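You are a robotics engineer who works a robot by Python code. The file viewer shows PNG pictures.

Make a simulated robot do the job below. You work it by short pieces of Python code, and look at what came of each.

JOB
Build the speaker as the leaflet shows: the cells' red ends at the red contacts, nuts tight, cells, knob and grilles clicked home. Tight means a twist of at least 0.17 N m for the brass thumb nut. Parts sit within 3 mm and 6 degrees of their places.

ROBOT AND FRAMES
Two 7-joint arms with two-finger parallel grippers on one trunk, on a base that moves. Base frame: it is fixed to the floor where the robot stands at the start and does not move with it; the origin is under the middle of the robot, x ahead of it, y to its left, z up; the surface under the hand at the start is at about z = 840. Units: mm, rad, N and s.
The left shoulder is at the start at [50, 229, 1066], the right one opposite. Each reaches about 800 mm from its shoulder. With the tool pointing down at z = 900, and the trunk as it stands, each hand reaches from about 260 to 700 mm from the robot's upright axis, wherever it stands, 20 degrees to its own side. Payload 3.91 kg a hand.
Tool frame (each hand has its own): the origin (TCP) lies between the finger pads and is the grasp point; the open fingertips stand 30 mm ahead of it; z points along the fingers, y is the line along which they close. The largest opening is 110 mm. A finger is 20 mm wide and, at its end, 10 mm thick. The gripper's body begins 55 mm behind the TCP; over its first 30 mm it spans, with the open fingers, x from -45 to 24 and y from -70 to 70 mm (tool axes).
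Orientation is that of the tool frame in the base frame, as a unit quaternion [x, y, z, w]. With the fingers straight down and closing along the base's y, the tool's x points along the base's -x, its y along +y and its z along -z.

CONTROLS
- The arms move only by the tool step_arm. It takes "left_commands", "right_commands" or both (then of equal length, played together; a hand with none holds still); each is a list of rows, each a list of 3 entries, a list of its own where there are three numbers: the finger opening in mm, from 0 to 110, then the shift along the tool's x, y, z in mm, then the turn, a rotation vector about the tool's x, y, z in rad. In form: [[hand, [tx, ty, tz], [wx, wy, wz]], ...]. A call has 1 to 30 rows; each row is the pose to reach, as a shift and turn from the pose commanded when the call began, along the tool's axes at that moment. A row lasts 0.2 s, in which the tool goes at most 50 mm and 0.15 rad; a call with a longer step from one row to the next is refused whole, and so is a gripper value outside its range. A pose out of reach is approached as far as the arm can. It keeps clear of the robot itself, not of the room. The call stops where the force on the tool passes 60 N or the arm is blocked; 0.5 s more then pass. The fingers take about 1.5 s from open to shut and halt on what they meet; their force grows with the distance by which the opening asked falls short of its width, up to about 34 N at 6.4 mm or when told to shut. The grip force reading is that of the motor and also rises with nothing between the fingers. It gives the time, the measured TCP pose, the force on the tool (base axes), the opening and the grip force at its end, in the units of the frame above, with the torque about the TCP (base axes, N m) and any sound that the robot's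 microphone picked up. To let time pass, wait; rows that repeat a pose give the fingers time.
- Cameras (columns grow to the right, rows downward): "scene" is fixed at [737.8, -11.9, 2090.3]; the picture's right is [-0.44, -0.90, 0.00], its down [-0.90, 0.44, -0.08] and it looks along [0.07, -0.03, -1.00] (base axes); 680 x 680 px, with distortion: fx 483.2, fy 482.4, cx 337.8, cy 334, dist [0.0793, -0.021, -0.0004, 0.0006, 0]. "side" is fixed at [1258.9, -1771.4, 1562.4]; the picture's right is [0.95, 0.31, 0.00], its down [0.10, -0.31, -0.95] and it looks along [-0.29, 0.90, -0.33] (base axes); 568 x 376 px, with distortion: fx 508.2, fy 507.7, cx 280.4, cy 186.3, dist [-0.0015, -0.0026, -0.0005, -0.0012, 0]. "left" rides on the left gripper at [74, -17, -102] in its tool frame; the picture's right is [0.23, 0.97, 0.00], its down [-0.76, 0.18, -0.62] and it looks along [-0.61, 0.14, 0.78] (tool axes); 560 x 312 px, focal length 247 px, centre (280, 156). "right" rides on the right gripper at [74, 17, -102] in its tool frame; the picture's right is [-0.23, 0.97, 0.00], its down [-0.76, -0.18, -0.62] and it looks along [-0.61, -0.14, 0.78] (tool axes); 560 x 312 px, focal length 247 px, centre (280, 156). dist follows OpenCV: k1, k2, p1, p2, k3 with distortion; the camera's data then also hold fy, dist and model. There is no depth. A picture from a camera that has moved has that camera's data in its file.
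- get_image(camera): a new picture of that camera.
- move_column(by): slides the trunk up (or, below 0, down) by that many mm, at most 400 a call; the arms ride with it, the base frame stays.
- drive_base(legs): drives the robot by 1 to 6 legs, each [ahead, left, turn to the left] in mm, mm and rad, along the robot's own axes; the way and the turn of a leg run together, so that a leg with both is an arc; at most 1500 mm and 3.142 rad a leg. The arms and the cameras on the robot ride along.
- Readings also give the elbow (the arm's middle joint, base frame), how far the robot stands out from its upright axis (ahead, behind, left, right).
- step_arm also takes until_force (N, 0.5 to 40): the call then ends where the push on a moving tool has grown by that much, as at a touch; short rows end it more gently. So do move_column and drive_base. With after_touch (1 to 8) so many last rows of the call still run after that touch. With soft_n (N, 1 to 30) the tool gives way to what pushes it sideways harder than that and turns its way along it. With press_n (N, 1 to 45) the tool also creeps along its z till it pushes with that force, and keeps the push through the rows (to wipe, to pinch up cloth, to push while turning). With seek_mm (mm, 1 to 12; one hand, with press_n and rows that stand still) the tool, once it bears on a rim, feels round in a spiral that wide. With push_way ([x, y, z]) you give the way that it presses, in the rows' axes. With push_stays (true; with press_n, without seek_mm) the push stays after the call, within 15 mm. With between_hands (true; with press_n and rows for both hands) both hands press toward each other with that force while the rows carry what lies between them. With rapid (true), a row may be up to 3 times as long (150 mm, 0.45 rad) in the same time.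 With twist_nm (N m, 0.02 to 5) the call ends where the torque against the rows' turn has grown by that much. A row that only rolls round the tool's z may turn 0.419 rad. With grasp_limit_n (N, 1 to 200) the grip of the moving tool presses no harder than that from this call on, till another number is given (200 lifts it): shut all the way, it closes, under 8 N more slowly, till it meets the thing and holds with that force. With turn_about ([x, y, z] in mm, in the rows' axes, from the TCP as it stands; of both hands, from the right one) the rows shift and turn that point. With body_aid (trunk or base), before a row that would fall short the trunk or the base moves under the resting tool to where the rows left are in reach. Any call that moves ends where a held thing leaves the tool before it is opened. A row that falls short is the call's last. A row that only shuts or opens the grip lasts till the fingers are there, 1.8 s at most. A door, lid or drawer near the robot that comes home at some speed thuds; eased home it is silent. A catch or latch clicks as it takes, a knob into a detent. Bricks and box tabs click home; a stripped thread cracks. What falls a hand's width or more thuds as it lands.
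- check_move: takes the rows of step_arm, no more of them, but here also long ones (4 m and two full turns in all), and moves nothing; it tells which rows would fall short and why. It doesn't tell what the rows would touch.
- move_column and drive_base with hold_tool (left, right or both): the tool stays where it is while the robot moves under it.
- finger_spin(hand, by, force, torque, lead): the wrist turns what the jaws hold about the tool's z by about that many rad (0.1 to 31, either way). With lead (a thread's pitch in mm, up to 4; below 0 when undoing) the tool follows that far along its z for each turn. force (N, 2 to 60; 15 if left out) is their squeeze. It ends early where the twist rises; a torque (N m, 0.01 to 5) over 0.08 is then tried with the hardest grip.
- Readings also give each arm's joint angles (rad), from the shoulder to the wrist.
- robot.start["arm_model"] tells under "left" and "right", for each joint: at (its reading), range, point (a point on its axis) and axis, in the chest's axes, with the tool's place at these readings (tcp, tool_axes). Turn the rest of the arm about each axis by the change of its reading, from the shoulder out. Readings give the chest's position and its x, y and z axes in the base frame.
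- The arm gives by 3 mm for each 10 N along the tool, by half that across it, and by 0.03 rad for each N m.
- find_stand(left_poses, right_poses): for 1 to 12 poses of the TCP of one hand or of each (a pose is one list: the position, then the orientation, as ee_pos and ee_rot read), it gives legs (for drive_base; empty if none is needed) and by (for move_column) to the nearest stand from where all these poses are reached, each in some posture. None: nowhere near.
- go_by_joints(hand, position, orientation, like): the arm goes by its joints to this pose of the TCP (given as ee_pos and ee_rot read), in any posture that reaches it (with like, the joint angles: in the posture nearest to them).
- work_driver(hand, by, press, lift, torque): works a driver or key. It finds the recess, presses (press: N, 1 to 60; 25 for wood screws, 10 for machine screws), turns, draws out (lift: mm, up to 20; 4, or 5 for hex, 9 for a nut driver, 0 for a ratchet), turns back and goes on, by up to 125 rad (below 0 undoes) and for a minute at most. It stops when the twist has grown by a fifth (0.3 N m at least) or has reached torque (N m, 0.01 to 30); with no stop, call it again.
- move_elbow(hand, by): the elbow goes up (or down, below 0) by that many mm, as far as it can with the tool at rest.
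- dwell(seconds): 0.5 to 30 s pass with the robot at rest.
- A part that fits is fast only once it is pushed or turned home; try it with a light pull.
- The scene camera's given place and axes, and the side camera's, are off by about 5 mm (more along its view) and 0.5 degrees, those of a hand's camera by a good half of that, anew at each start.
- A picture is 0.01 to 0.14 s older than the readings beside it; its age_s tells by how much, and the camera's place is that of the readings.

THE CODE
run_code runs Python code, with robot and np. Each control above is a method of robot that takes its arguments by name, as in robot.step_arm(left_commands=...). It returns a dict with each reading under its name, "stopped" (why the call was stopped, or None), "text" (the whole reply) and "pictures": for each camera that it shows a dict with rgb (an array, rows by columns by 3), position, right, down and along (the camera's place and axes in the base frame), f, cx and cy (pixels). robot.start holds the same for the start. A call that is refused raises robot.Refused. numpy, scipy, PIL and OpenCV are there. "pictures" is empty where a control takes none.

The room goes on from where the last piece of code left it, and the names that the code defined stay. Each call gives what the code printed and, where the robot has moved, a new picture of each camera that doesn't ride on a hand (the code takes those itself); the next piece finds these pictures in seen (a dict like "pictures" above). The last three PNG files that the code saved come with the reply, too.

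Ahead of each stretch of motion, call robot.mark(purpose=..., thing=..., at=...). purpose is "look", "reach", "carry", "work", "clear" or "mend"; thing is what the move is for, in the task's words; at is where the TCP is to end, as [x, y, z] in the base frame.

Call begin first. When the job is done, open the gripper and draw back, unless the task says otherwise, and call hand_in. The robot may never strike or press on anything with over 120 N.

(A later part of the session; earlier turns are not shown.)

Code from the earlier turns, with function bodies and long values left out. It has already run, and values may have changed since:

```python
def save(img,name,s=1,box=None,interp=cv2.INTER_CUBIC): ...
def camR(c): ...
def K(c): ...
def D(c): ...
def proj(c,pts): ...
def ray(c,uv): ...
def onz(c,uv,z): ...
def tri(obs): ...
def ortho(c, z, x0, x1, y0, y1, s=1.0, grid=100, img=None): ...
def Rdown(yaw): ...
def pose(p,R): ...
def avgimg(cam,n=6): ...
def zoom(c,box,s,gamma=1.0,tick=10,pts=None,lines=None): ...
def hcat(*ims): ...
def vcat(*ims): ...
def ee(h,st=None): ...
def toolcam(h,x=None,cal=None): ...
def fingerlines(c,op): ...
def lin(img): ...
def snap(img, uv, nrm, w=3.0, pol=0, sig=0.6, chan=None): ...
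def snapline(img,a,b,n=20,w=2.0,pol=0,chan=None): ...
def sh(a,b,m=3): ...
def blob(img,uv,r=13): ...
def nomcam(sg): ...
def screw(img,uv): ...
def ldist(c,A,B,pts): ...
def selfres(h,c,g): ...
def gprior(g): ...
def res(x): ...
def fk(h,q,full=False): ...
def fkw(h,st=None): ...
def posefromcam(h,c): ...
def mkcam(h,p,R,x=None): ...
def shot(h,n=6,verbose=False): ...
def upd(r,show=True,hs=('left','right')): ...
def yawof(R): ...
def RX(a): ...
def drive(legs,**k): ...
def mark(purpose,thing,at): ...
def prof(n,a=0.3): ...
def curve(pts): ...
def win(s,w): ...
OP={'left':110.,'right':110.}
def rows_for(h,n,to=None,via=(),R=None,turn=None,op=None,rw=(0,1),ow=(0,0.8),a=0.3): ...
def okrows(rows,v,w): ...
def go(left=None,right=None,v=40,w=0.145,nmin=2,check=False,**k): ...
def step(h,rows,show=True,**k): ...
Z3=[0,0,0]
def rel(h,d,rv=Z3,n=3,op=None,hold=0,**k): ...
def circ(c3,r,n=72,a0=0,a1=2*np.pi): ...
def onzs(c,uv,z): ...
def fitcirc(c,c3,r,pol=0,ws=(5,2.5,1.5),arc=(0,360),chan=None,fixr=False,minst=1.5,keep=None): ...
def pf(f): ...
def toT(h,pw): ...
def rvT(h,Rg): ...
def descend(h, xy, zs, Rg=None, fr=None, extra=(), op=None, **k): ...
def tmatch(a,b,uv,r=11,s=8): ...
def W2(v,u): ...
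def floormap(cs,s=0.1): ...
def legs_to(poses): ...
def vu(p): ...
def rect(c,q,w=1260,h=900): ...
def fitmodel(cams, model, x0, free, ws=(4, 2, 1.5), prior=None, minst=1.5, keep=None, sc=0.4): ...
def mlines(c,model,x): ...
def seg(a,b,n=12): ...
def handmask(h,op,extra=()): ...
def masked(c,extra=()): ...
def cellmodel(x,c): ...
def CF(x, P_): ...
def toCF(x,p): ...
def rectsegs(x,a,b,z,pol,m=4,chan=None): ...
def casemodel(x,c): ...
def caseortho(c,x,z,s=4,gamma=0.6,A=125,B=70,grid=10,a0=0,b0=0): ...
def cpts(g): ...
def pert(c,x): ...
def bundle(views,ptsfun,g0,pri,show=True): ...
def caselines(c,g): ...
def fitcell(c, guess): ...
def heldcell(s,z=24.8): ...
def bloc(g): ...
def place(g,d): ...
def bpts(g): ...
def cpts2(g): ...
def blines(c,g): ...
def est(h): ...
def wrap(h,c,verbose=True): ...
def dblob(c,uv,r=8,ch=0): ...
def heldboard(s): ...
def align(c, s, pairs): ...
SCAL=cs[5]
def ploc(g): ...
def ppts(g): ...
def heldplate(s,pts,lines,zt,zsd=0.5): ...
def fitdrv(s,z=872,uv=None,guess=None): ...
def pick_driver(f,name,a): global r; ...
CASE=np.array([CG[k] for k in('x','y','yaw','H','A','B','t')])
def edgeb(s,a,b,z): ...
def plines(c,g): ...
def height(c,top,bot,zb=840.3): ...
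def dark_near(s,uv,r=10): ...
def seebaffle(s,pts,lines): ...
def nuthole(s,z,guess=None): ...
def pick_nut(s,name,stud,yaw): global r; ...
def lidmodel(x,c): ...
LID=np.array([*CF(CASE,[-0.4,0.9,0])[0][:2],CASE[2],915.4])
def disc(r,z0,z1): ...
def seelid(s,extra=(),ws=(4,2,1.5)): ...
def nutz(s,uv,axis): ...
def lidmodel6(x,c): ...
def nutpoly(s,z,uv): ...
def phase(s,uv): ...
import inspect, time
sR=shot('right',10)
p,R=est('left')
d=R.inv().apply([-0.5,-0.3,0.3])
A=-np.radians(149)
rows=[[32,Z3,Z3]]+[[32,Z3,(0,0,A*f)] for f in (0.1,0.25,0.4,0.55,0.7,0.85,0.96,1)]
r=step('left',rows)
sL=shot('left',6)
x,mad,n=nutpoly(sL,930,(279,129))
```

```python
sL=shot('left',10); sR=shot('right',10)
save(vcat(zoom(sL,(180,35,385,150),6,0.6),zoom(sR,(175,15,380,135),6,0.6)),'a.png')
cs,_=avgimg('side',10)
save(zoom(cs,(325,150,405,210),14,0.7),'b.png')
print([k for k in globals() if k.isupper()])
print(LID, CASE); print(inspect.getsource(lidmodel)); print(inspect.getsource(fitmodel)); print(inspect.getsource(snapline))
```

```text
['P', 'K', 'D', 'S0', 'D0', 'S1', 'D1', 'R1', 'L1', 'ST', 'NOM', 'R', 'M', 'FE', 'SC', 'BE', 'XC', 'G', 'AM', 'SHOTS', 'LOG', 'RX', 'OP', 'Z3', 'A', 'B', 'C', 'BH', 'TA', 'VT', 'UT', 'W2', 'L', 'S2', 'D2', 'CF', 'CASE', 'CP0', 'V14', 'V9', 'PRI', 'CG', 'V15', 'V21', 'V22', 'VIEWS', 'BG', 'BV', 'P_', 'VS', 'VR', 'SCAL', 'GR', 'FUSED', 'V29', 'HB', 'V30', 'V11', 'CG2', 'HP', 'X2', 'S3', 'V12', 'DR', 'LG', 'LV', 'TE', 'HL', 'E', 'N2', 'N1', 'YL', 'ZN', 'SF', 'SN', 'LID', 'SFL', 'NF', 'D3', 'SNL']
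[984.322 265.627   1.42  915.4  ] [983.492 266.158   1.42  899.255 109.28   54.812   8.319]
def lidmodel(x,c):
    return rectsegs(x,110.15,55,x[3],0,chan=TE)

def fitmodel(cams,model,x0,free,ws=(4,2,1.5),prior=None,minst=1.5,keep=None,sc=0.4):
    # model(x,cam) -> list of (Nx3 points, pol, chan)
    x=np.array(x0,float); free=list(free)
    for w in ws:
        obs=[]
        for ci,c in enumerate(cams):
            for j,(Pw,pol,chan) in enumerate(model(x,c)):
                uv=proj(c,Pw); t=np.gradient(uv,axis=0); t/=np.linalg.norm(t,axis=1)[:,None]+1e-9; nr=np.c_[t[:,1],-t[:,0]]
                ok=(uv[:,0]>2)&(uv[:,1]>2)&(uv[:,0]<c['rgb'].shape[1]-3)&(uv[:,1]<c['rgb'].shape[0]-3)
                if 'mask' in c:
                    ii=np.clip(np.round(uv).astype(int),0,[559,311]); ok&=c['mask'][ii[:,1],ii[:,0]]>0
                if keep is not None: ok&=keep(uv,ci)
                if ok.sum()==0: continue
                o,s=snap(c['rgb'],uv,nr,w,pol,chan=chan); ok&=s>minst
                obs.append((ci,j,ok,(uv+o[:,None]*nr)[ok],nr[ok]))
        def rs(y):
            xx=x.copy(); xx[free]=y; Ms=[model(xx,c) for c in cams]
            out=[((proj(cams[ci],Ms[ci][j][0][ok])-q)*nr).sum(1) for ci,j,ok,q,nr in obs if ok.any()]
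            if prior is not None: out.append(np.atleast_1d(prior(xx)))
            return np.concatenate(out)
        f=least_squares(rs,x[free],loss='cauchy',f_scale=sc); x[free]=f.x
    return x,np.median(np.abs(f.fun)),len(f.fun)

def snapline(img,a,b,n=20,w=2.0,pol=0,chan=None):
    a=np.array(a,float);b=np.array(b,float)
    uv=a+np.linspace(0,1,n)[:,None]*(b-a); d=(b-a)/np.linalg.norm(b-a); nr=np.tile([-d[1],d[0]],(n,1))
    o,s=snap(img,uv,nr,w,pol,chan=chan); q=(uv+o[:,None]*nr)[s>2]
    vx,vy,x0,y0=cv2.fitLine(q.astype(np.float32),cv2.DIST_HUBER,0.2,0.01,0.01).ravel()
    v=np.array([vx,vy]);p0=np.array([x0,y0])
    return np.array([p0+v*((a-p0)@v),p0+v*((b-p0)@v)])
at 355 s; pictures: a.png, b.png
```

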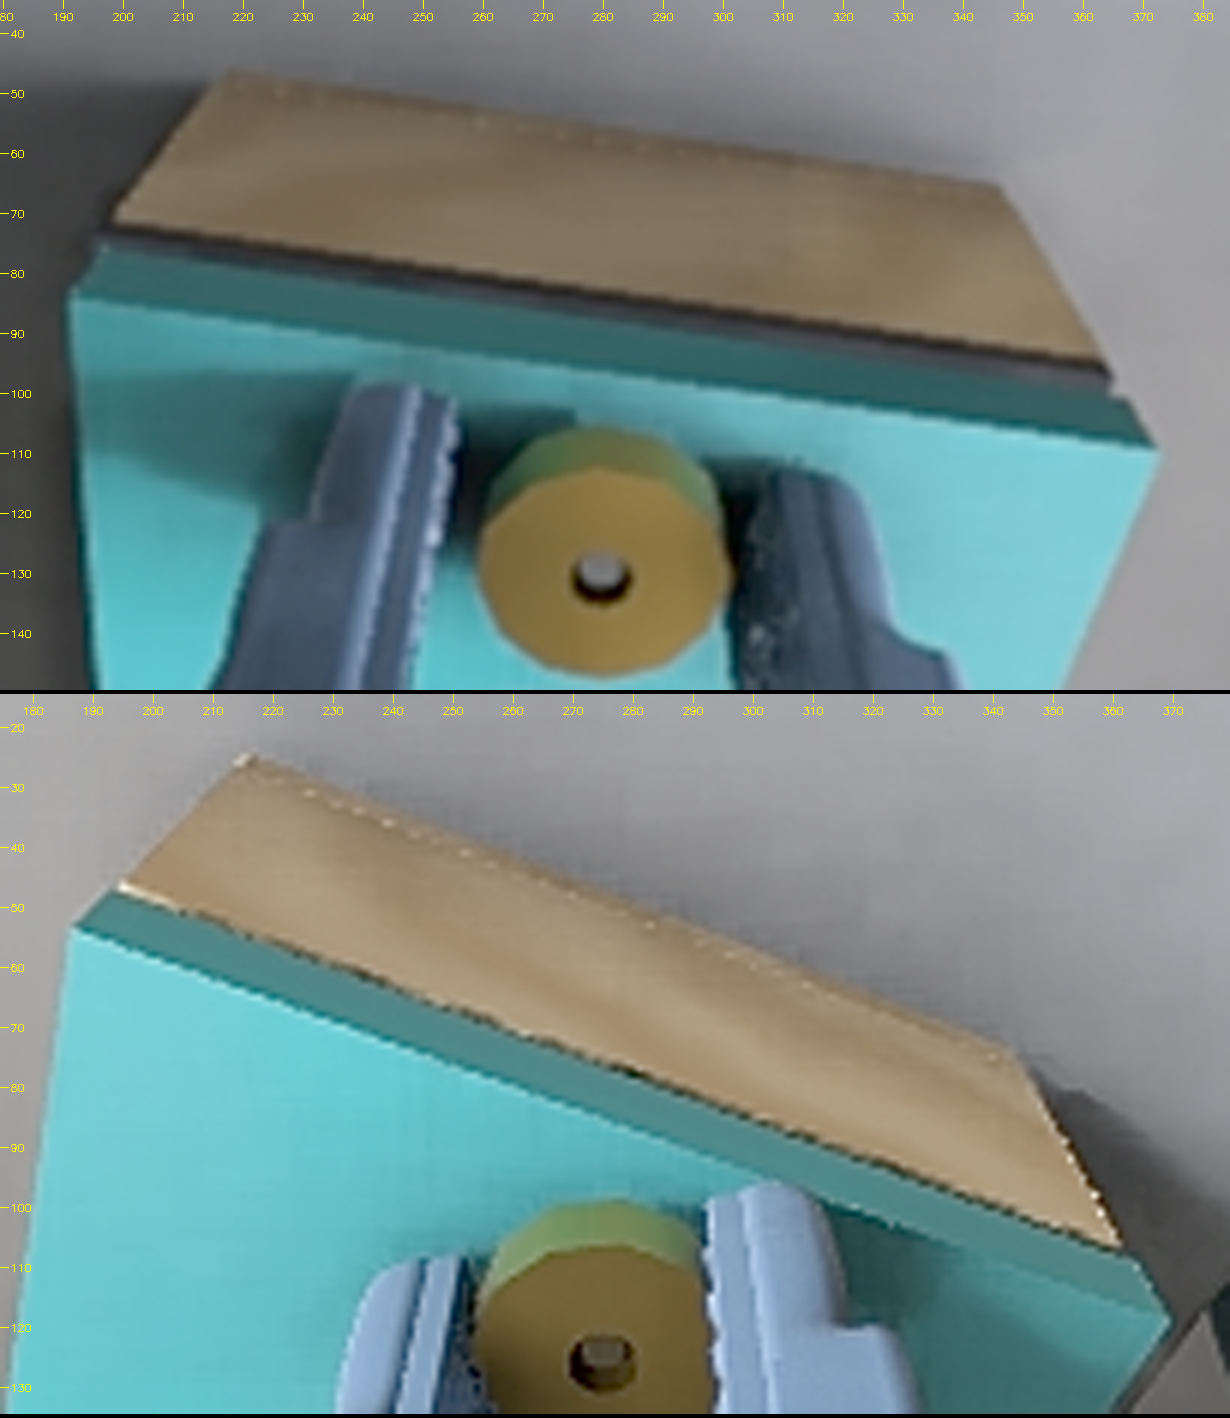

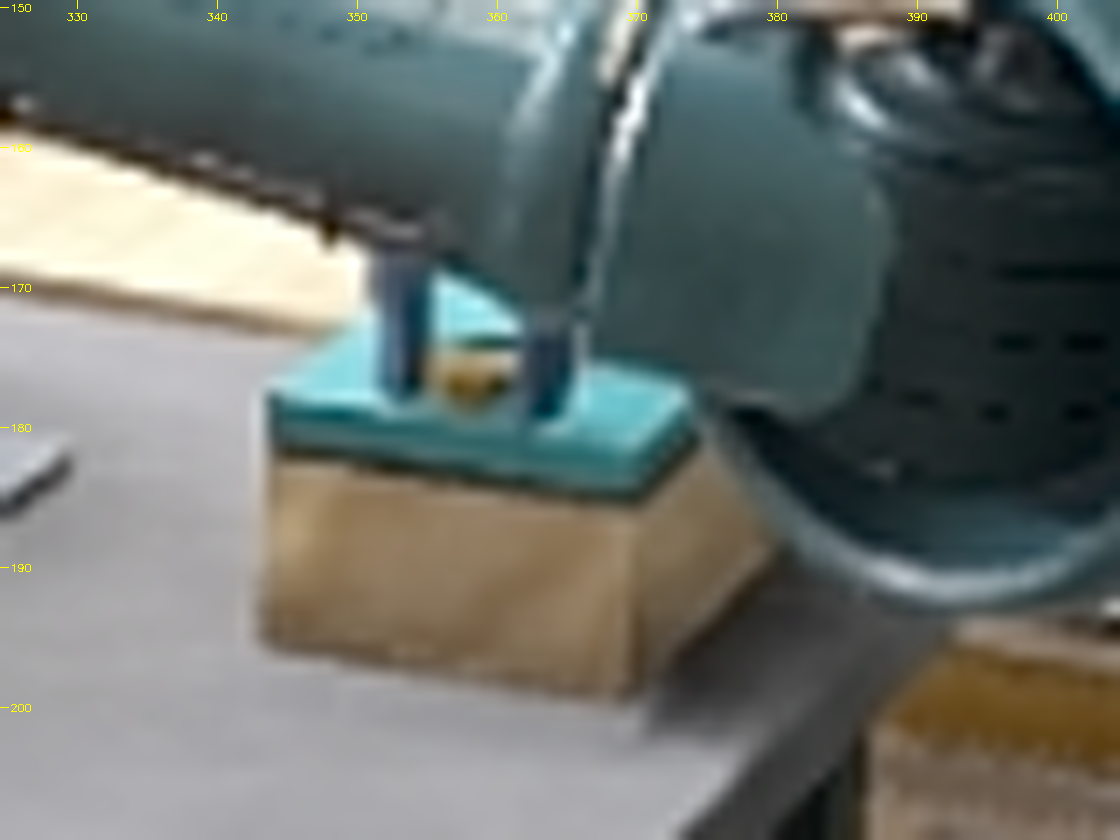

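```python
from scipy.optimize import brentq
def edge(s,u,v,W=110):
    z=brentq(lambda z:np.linalg.norm(onz(s,u,z)-onz(s,v,z))-W,780,980); return np.round(toCF(CASE,onz(s,u,z)),1),np.round(toCF(CASE,onz(s,v,z)),1)
for nm,s,E_ in (('near',sL,dict(wb=((217,46.3),(346.3,65.2)),wt=((198,71),(363.3,94.5)),bb=((195.5,73.5),(365,96.8)),lb=((196.5,76),(367.5,101)),lt=((191,83.5),(372.8,109.3)))),
              ('far',sR,dict(wb=((216,25),(343,74)),wt=((194,46),(361.5,106.5)),lb=((193,47.2),(364,109)),lt=((186.3,53.5),(369.7,119))))):
    print(nm,'cam',np.round(toCF(CASE,s['position']),1))
    for k,(u,v) in E_.items(): print('  ',k,*edge(s,u,v))
save(vcat(hcat(zoom(sL,(185,62,215,90),20,0.6,5),zoom(sL,(350,86,380,114),20,0.6,5)),hcat(zoom(sR,(180,34,210,62),20,0.6,5),zoom(sR,(347,96,377,124),20,0.6,5))),'a.png')
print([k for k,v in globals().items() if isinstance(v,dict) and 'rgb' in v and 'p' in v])
```

```text
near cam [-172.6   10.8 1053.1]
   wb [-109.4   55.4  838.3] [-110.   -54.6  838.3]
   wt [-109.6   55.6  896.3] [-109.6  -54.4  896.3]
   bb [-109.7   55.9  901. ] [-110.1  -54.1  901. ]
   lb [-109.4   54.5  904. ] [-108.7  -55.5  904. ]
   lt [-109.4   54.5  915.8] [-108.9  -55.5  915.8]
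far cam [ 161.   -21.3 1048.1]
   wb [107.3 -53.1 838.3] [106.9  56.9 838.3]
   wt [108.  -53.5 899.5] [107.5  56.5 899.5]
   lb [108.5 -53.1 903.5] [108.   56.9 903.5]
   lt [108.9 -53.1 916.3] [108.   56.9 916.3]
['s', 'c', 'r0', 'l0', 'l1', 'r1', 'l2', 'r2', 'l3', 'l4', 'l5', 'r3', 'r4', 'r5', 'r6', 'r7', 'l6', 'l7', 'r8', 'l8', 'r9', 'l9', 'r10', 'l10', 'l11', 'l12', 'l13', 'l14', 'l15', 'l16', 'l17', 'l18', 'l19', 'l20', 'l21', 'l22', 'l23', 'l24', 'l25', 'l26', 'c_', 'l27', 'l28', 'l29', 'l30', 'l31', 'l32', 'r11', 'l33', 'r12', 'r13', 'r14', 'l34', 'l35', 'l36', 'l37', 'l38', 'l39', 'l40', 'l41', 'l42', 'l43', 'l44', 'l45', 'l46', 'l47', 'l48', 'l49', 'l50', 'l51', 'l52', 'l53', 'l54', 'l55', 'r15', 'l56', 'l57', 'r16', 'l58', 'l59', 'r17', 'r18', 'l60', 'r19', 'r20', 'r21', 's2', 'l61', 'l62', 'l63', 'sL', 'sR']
at 355 s; pictures: a.png
```

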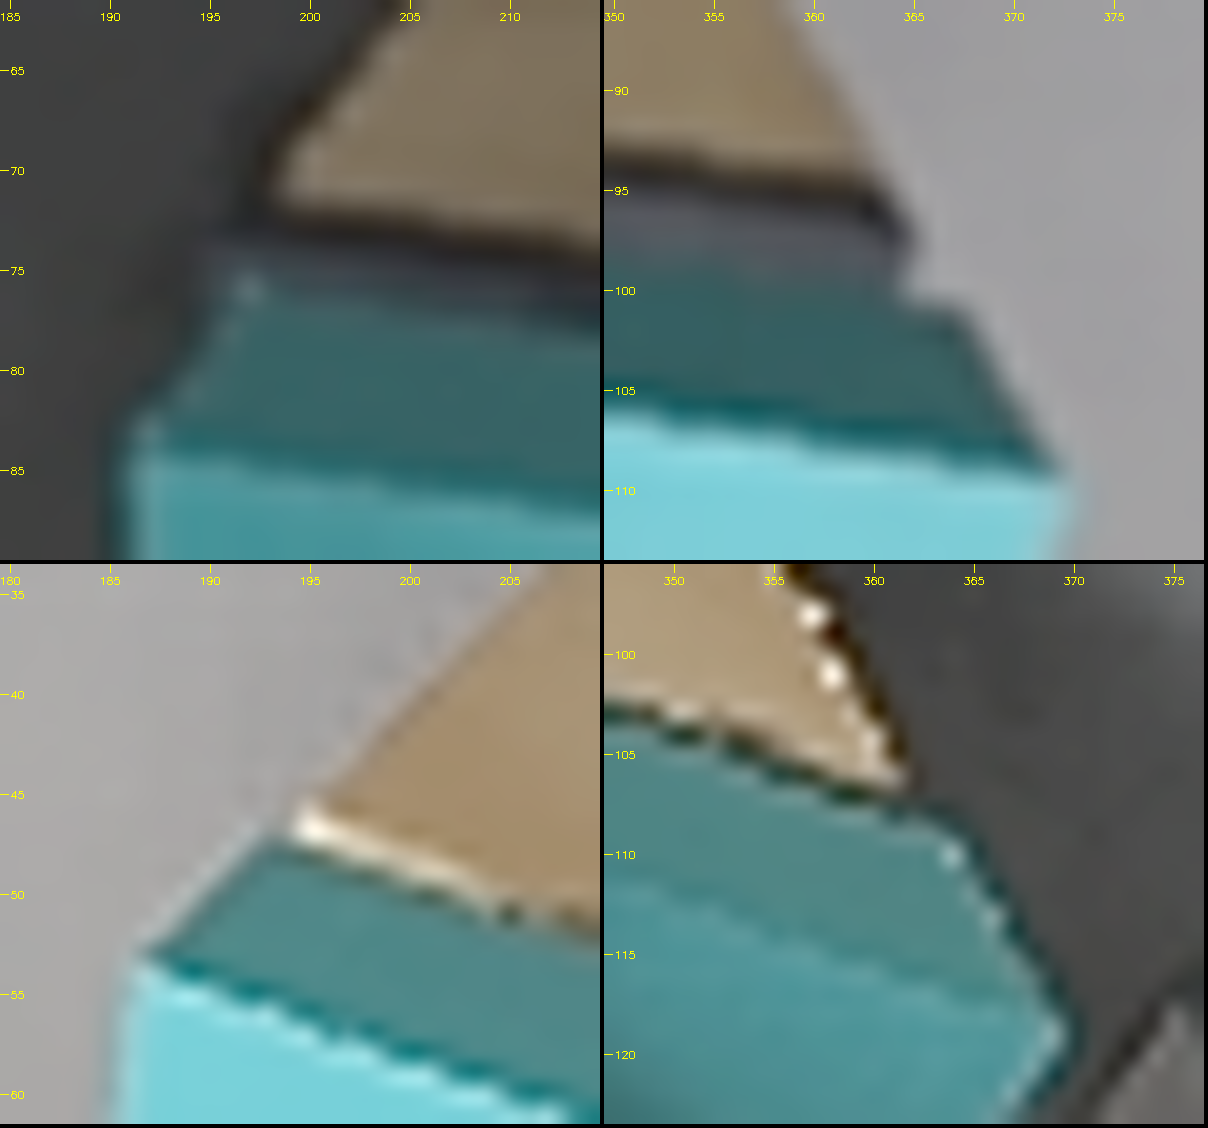

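```python
mark('work','brass thumb nut',[969.8,173,949])
r=step('left',[[26,(-0.3,0.7,-0.2),Z3],[14,(-0.3,0.7,-0.2),Z3]])
n=30
r=step('left',[[14,Z3,(0,0,0.04*(i+1))] for i in range(n)],twist_nm=0.24)
sL=shot('left',6); print(phase(sL,(279,129)))
print(r['right_force'],r['right_ft_torque'])
save(zoom(sL,(0,0,560,312),2),'a.png')
```

```text
t=356.3 stopped: None | left joints allow a turn about the tool's z of: [3.316, -3.491]
   left [969.6 172.7 949.2] yaw -103.4 zax [ 0.006 -0.001] F [-0.8, 0.4, 0.2] T [0.03, 0.03, -0.03] op 22.7 gf 31.0 
      q [1.77, 0.546, -1.496, 2.121, 1.815, -1.63, 0.339] elb [821.8, -89.5, 1113.5]
t=360.6 stopped: stopped in row 14 (left hand): the torque grew by the amount asked; the commanded pose is now the measured one | left joints allow a turn about the tool's z of: [2.793, -4.014] ; stopped in row 14 (left hand): the torque grew by the amount asked; the commanded pose is now the measured one
   left [969.6 172.7 949.5] yaw -132.7 zax [ 0.006 -0.001] F [-0.3, -0.9, -0.2] T [0.04, -0.03, -0.09] op 22.2 gf 29.2 
      q [1.745, 0.545, -1.47, 2.122, 1.805, -1.651, -0.168] elb [822.5, -88.6, 1108.5]
(np.float64(22.4), np.float64(0.11), 40)
[1.9, 1.5, 1.4] [-0.04, 0.04, 0.04]
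at 361 s; pictures: scene, side, a.png
```

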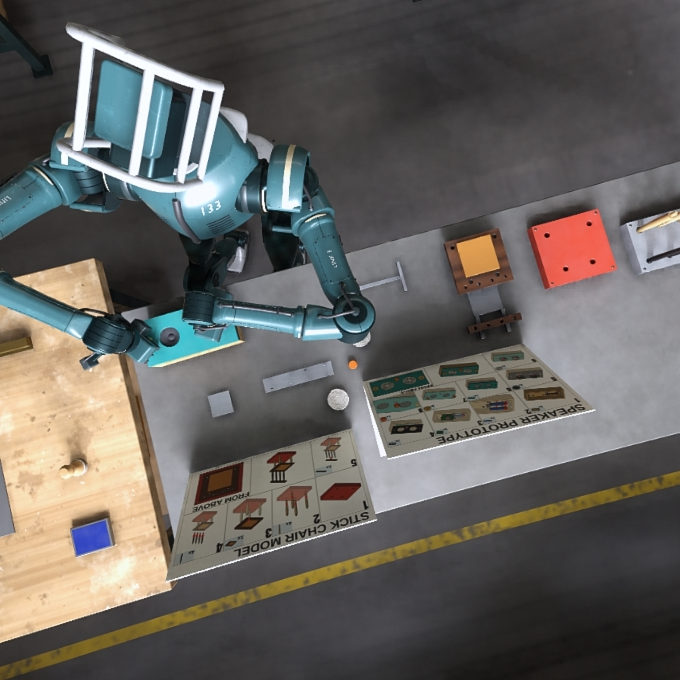

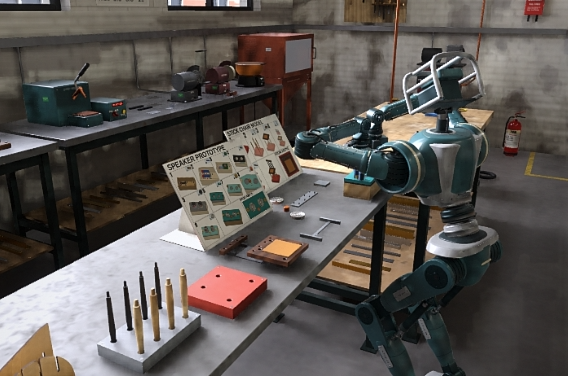

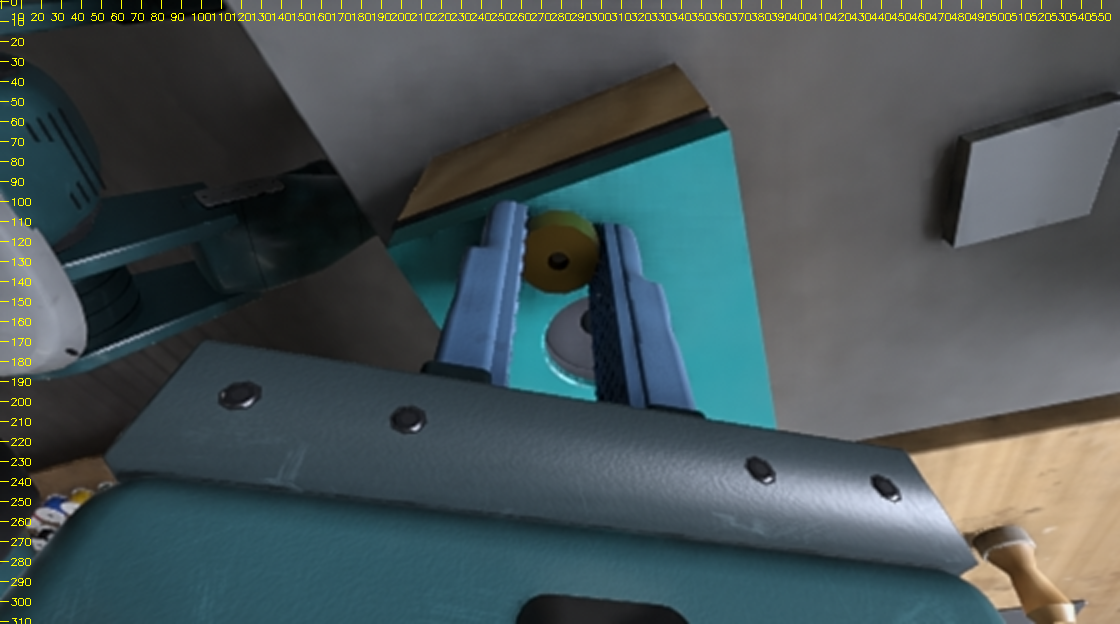

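```python
mark('work','brass thumb nut',[969.6,172.7,949.5])
r=step('left',[[14,Z3,(0,0,a)] for a in (0.02,0.035,0.05,0.05,0.05)])
sL=shot('left',6); print(phase(sL,(279,129)))
print(r['right_force'],r['right_ft_torque'])
sR=shot('right',6); print(phase(sR,(275,126)))
g=robot.get_image(camera='left'); print([k for k in g if k!='pictures'])
```

```text
t=361.7 stopped: None | left joints allow a turn about the tool's z of: [2.793, -3.316]
   left [969.4 172.7 949.7] yaw -134.8 zax [ 0.007 -0.002] F [0.1, -0.5, -0.6] T [0.02, 0.06, 0.11] op 22.2 gf 29.0 
      q [1.742, 0.545, -1.466, 2.121, 1.803, -1.655, -0.204] elb [820.4, -88.3, 1108.1]
(np.float64(19.3), np.float64(0.11), 41)
[-1.0, 0.3, -0.3] [0.07, -0.12, 0.07]
(np.float64(18.7), np.float64(0.12), 40)
['stopped', 'text', 'taken']
at 362 s; pictures: scene, side
```

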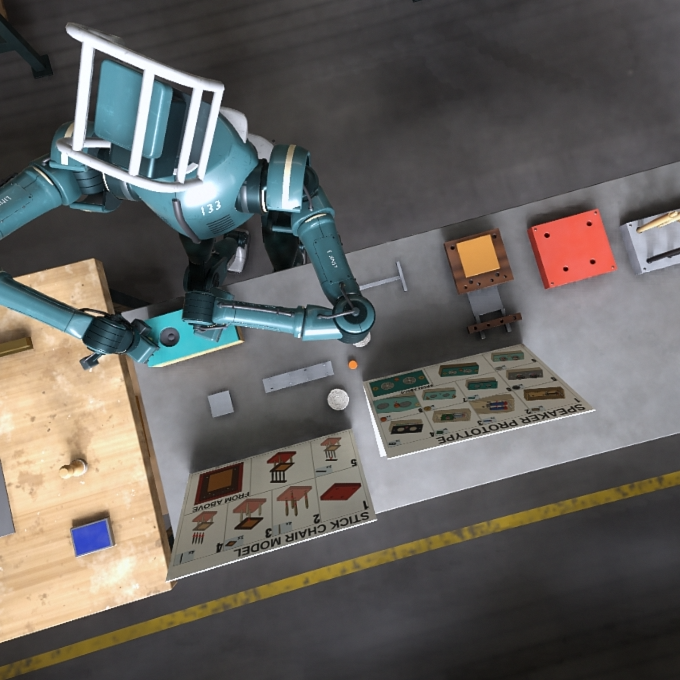

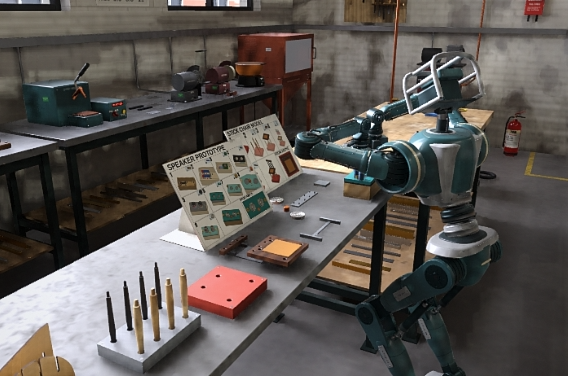

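```python
r=step('left',[[14,Z3,(0,0,a)] for a in (0.02,0.04,0.04,0.04)])
sL=shot('left',8); print(phase(sL,(279,129)))
print(r['right_force'],r['right_ft_torque'],r['left_mean force'],r['right_mean force'])
save(zoom(sL,(250,95,310,155),11,0.6),'a.png')
```

```text
t=362.6 stopped: None | left joints allow a turn about the tool's z of: [2.793, -3.316]
   left [969.4 172.6 949.5] yaw -137.0 zax [ 0.005 -0.001] F [-0.8, -0.4, -0.8] T [-0.03, -0.07, 0.24] op 22.2 gf 29.4 
      q [1.738, 0.545, -1.463, 2.122, 1.801, -1.658, -0.241] elb [820.4, -88.3, 1108.1]
(np.float64(16.5), np.float64(0.12), 42)
[0.8, 1.1, 0.0] [-0.04, 0.13, 0.07] [0.5, 0.02, 0.03] [0.35, 0.38, 0.19]
at 363 s; pictures: scene, side, a.png
```

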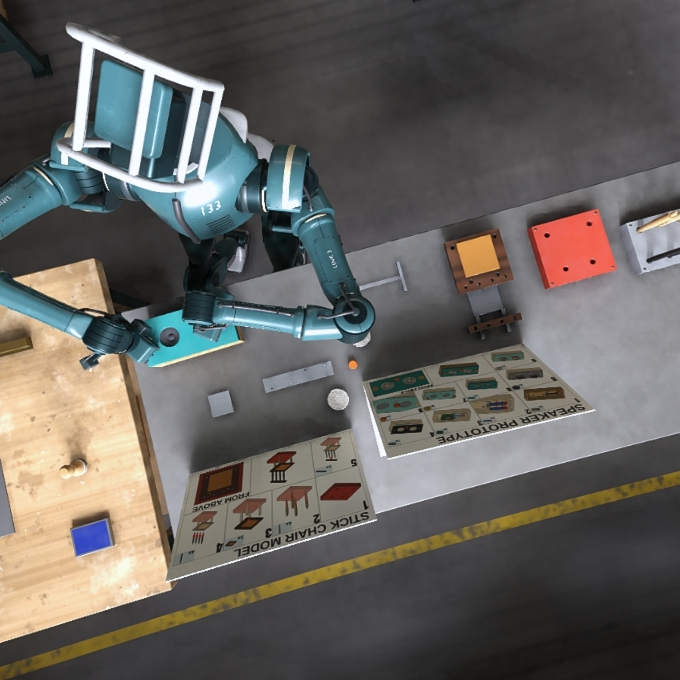

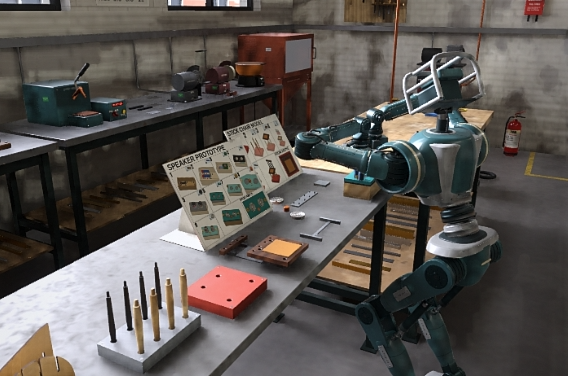

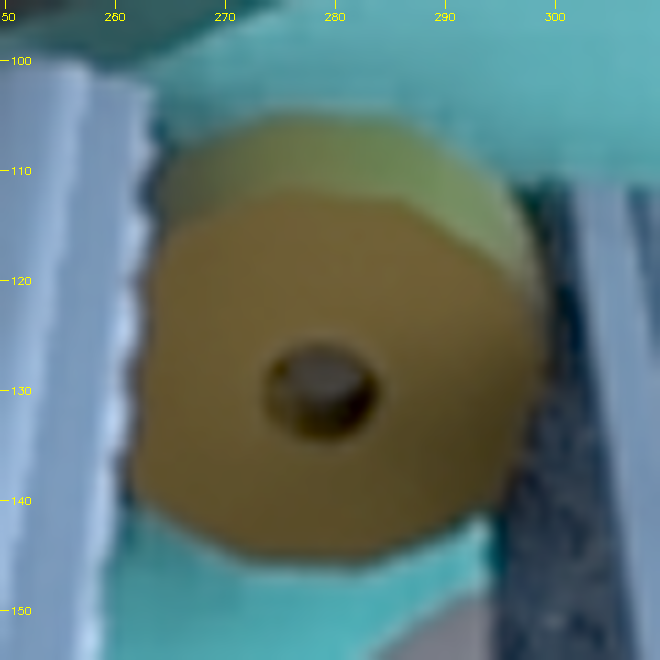

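```python
mark('work','brass thumb nuts',[969.4,172.6,949.5])
Lr=[[14.0,[0,0,0],[0,0,a]] for a in (0.01,0.02,0.03,0.03,0.03)]
Rr=[[14.0,[0,0,0],[0,0,a]] for a in (0.015,0.03,0.04,0.04,0.04)]
r=upd(robot.step_arm(left_commands=Lr,right_commands=Rr))
sL=shot('left',8); print(phase(sL,(279,129)))
sR=shot('right',8); print(phase(sR,(275,126)))
```

```text
t=363.7 stopped: None | left joints allow a turn about the tool's z of: [2.618, -4.014] ; right joints allow a turn about the tool's z of: [1.571, -4.887]
   left [968.9 172.6 949.7] yaw -138.8 zax [ 0.004 -0.001] F [-0.3, -0.8, 0.4] T [-0.03, -0.01, 0.19] op 22.2 gf 28.8 
      q [1.737, 0.545, -1.461, 2.121, 1.799, -1.662, -0.272] elb [824.9, -87.7, 1108.8]
   right [999.4 356.8 950.7] yaw 112.9 zax [ 0.001 -0.002] F [1.3, 1.2, 0.6] T [-0.02, -0.08, 0.33] op 22.4 gf 22.0 
      q [2.15, 0.524, -1.991, 1.906, -1.124, 1.325, 1.834] elb [1243.1, 523.1, 1205.0]
(np.float64(15.7), np.float64(0.17), 43)
(np.float64(18.9), np.float64(0.08), 40)
at 364 s; pictures: scene, side
```

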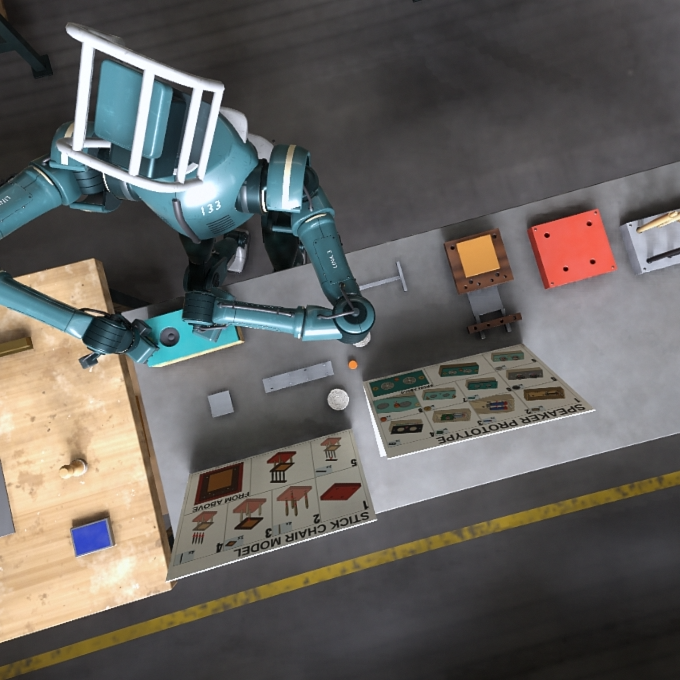

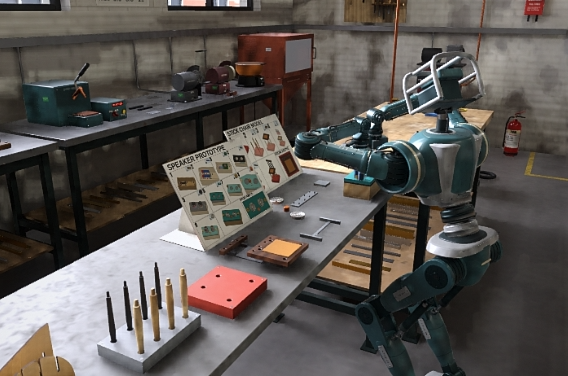

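```python
mark('work','brass thumb nut',[969.2,172.6,949.5])
n=13
r=step('left',[[14,Z3,(0,0,0.035*(i+1))] for i in range(n)],twist_nm=0.15)
sL=shot('left',8); print(phase(sL,(279,129)))
print(r['right_force'],r['right_ft_torque'])
```

```text
t=368.1 stopped: stopped in row 10 (left hand): the torque grew by the amount asked; the commanded pose is now the measured one | left joints allow a turn about the tool's z of: [2.443, -3.665] ; stopped in row 10 (left hand): the torque grew by the amount asked; the commanded pose is now the measured one
   left [969.  172.8 949.6] yaw -156.0 zax [0.002 0.   ] F [-1.0, 0.0, -0.5] T [0.02, -0.06, -0.15] op 22.2 gf 28.9 
      q [1.71, 0.541, -1.433, 2.122, 1.785, -1.684, -0.565] elb [819.0, -88.0, 1098.1]
(np.float64(2.5), np.float64(0.12), 39)
[2.0, 0.3, 0.7] [-0.07, 0.14, 0.1]
at 368 s; pictures: scene, side
```

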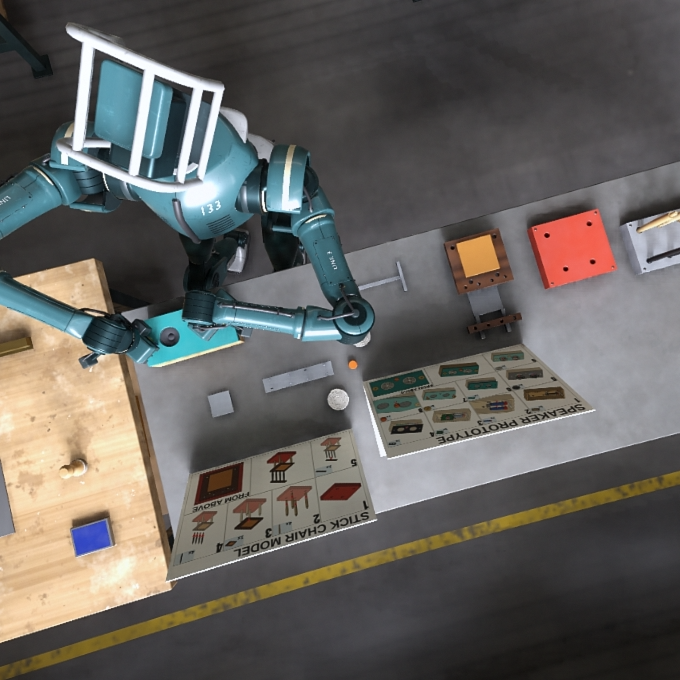

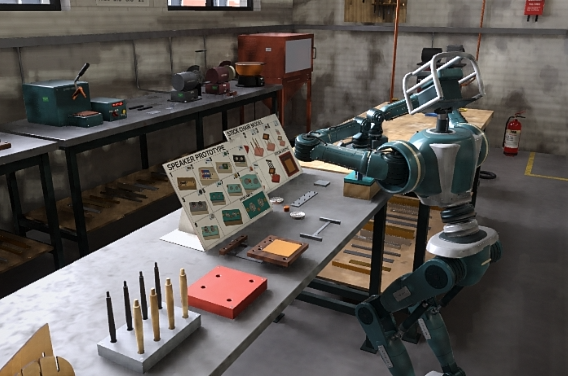

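```python
r=step('left',[[14,Z3,(0,0,a)] for a in (0.025,0.05,0.07,0.08,0.08,0.08)])
sL=shot('left',8); print(phase(sL,(279,129)))
print(r['right_force'],r['right_ft_torque'])
cs,_=avgimg('scene',8)
print(type(SCAL), SCAL if not isinstance(SCAL,dict) else {k:v for k,v in SCAL.items() if k!='rgb'})
save(zoom(cs,(300,310,400,420),9,0.8),'a.png')
```

```text
t=369.4 stopped: None | left joints allow a turn about the tool's z of: [2.269, -4.363]
   left [969.1 172.8 949.5] yaw -159.4 zax [ 0.002 -0.001] F [0.0, -0.2, -0.8] T [0.06, 0.09, 0.25] op 22.2 gf 29.2 
      q [1.705, 0.539, -1.428, 2.122, 1.782, -1.689, -0.623] elb [820.0, -84.8, 1100.3]
(np.float64(26.6), np.float64(0.15), 39)
[-1.3, 1.3, 0.4] [0.02, -0.16, 0.05]
<class 'dict'> {'f': 483.2, 'cx': 337.8, 'cy': 334.0, 'fy': 482.4, 'dist': array([ 0.079, -0.021, -0.   ,  0.001,  0.   ]), 'position': array([ 738.94 ,   -8.479, 2081.963]), 'right': array([-0.439, -0.899,  0.006]), 'down': array([-0.896,  0.437, -0.079]), 'along': array([ 0.069, -0.04 , -0.997])}
at 369 s; pictures: scene, side, a.png
```

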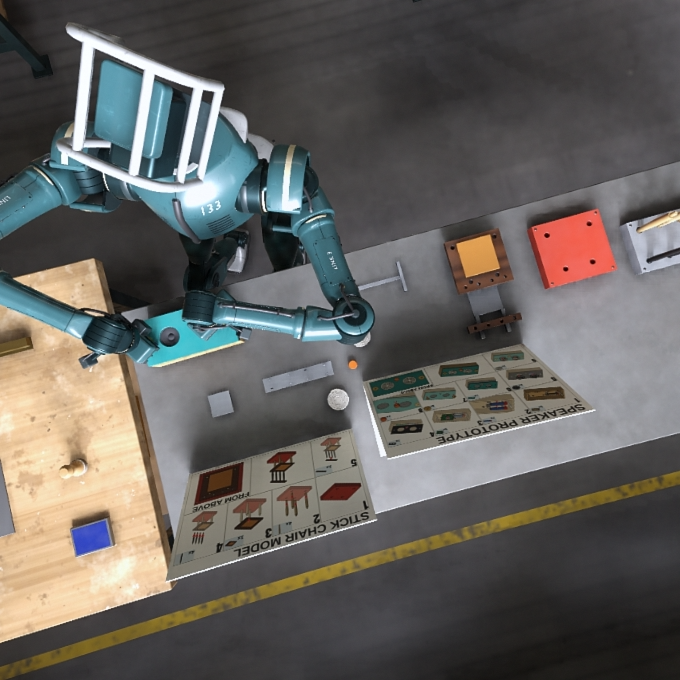

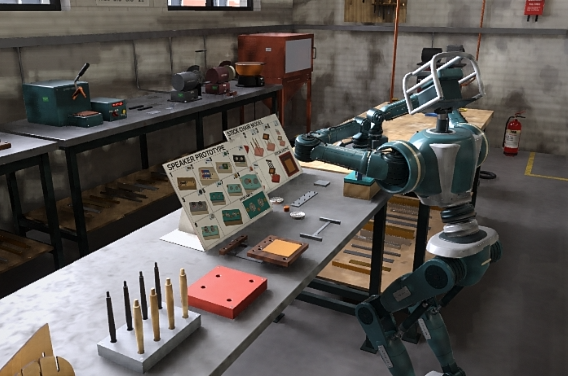

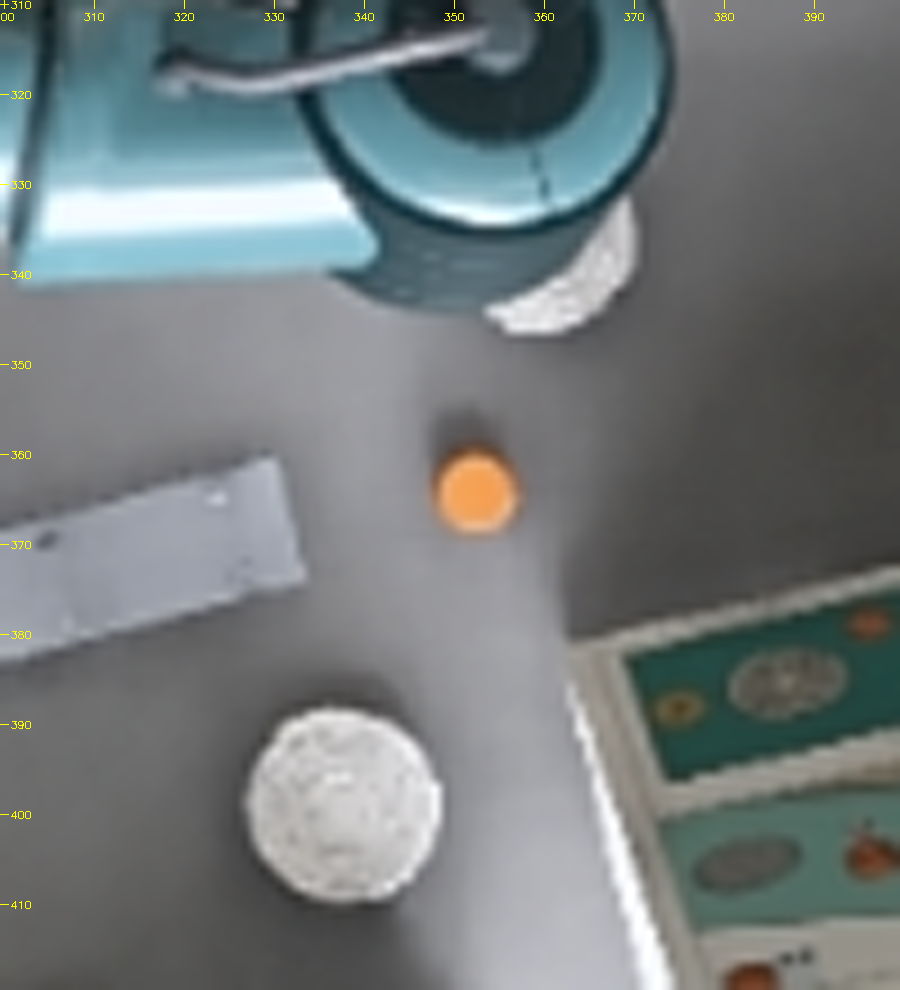

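```python
cd,_=avgimg('side',8)
SCn=dict(SCAL); SCn['rgb']=cs['rgb']
print('knob',onz(SCn,(352.4,364.5),857),'grille2',onz(SCn,(337.8,399),851.5))
for nm,uv in (('sp bot L',(362.5,381)),('sp bot R',(523,344)),('ch bot R',(352,429.5)),('ch bot L',(190,472))): print(nm,onz(SCn,uv,842))
for nm,u1,u2 in (('sp top L',(388,458),(265,112)),('sp top R',(595.5,410),(161,160)),('ch top R',(377,520),(236,126)),('ch top L',(167,580),(281,111))):
    print(nm,[np.round(onz(SCn,u1,z)) for z in (1040,1080,1120)],[np.round(proj(cd,onz(SCn,u1,z)[None])[0]) for z in (1040,1080,1120)])
save(zoom(cd,(150,100,340,260),6,0.8),'a.png')
save(zoom(cs,(355,335,600,465),5,0.8),'b.png')
```

```text
knob [737.328 -56.947 857.   ] grille2 [675.415  14.353 851.5  ]
sp bot L [688.243 -62.146 842.   ]
sp bot R [ 594.493 -470.989  842.   ]
ch bot R [590.545  15.8   842.   ]
ch bot L [675.659 422.608 842.   ]
(obs)
sp top L [array([ 528.,  -30., 1040.]), array([ 536.,  -29., 1080.]), array([ 544.,  -29., 1120.])] [array([238., 155.]), array([240., 145.]), array([242., 135.])]
sp top R [array([ 430., -466., 1040.]), array([ 442., -448., 1080.]), array([ 454., -431., 1120.])] [array([156., 188.]), array([161., 175.]), array([167., 161.])]
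ch top R [array([ 426.,   47., 1040.]), array([ 438.,   45., 1080.]), array([ 450.,   43., 1120.])] [array([222., 148.]), array([224., 139.]), array([227., 130.])]
ch top L [array([ 512.,  480., 1040.]), array([ 521.,  462., 1080.]), array([ 530.,  443., 1120.])] [array([276., 128.]), array([277., 120.]), array([277., 113.])]
at 369 s; pictures: a.png, b.png
```

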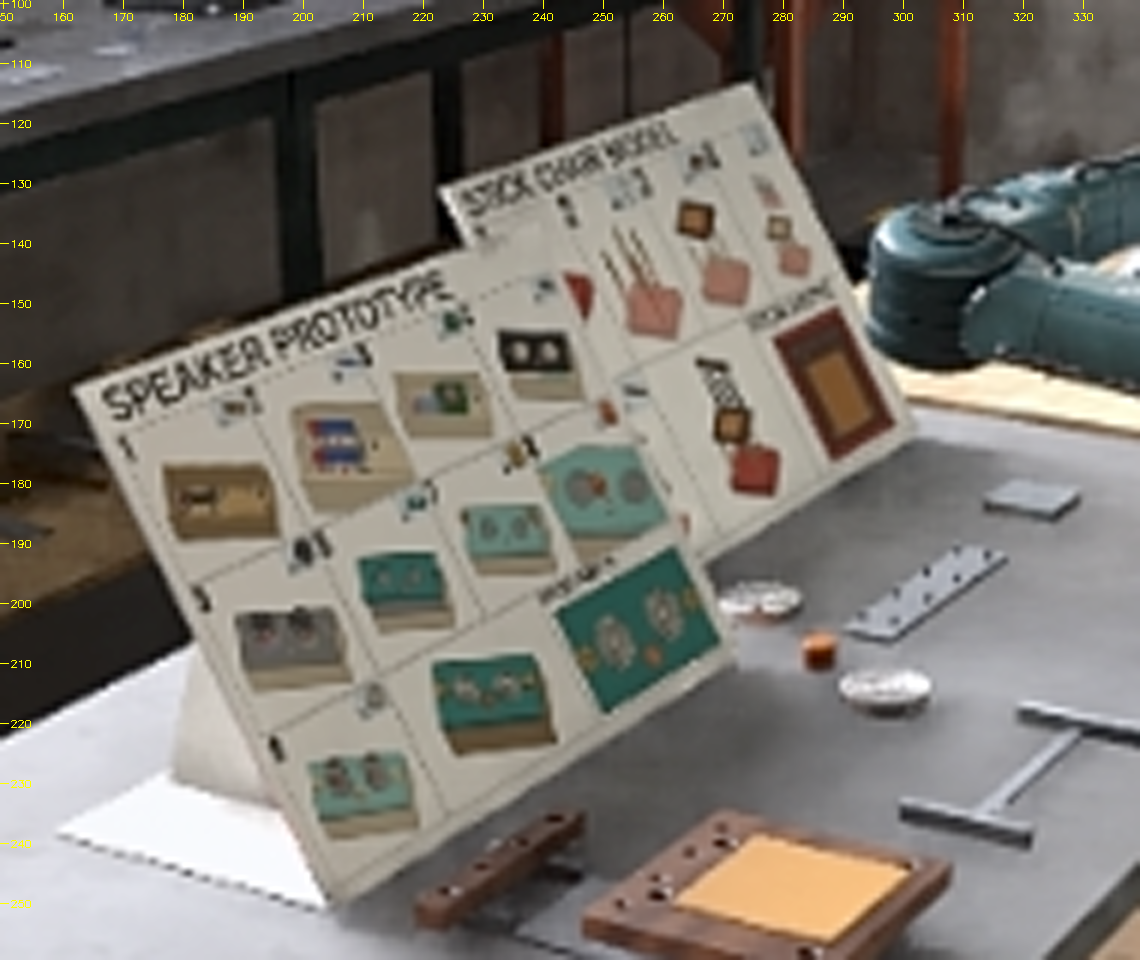

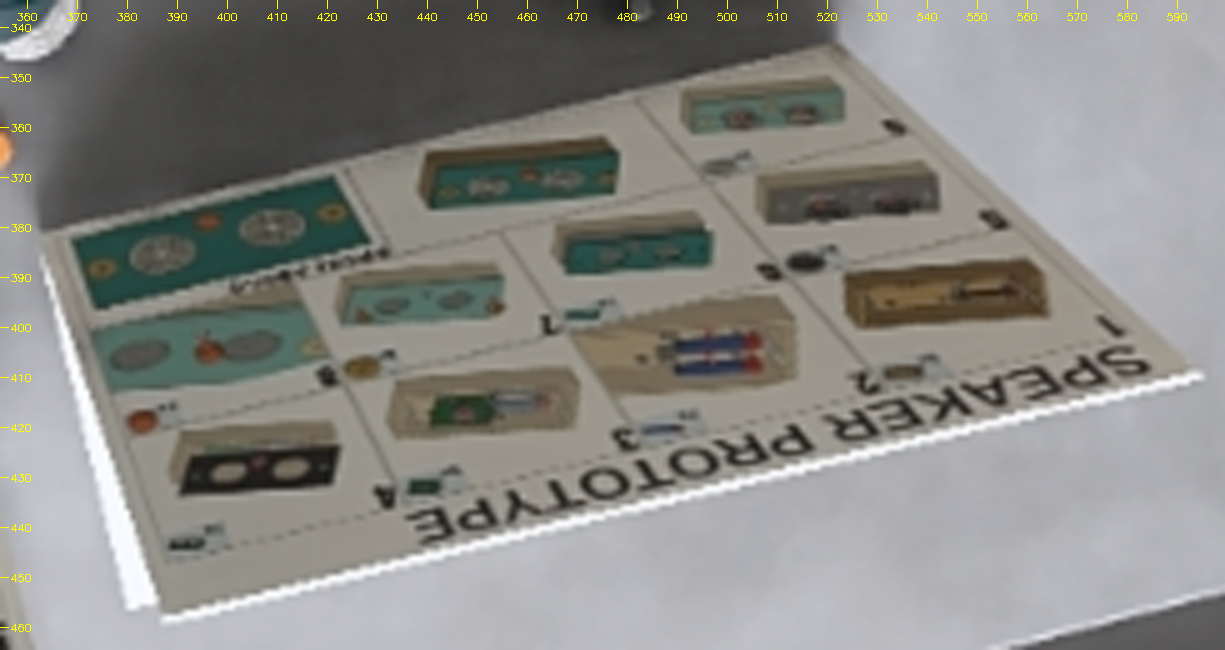

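```python
mark('clear','brass thumb nuts',[1105,535,1010])
r=upd(robot.step_arm(left_commands=[[44.0,[0,0,0],[0,0,0]]],right_commands=[[44.0,[0,0,0],[0,0,0]]])); OP['left']=44.0; OP['right']=44.0
pl,_=est('left'); pr,_=est('right')
KN=np.array([737.3,-57,857.])
spec=dict(left=dict(to=[737.3,-57,906],via=[pl+[0,0,45],[930,140,1020],[760,-35,1000],[737.3,-57,955]],R=RX(np.radians(-45)),rw=(0.12,0.9)),
          right=dict(to=[1105,535,1010],via=[pr+[0,0,45],pr+[15,25,70]],R=RX(np.radians(130)),rw=(0.25,1)))
go(**spec,check=True)
```

```text
t=370.2 stopped: None | left joints allow a turn about the tool's z of: [2.269, -4.363] ; right joints allow a turn about the tool's z of: [1.571, -4.887]
   left [969.1 172.8 949.6] yaw -159.9 zax [ 0. -0.] F [0.4, 0.4, 0.3] T [-0.02, -0.02, 0.03] op 44.3 gf 0.0 
      q [1.705, 0.539, -1.428, 2.122, 1.782, -1.689, -0.632] elb [820.0, -84.8, 1100.3]
   right [1000.   356.8  950.3] yaw 112.8 zax [ 0.002 -0.001] F [0.3, -0.1, -0.2] T [0.0, -0.02, -0.01] op 43.3 gf 0.0 
      q [2.15, 0.524, -1.993, 1.908, -1.124, 1.325, 1.838] elb [1243.8, 523.6, 1206.9]
23 rows: every row is in reach
at 370 s; pictures: scene, side
```

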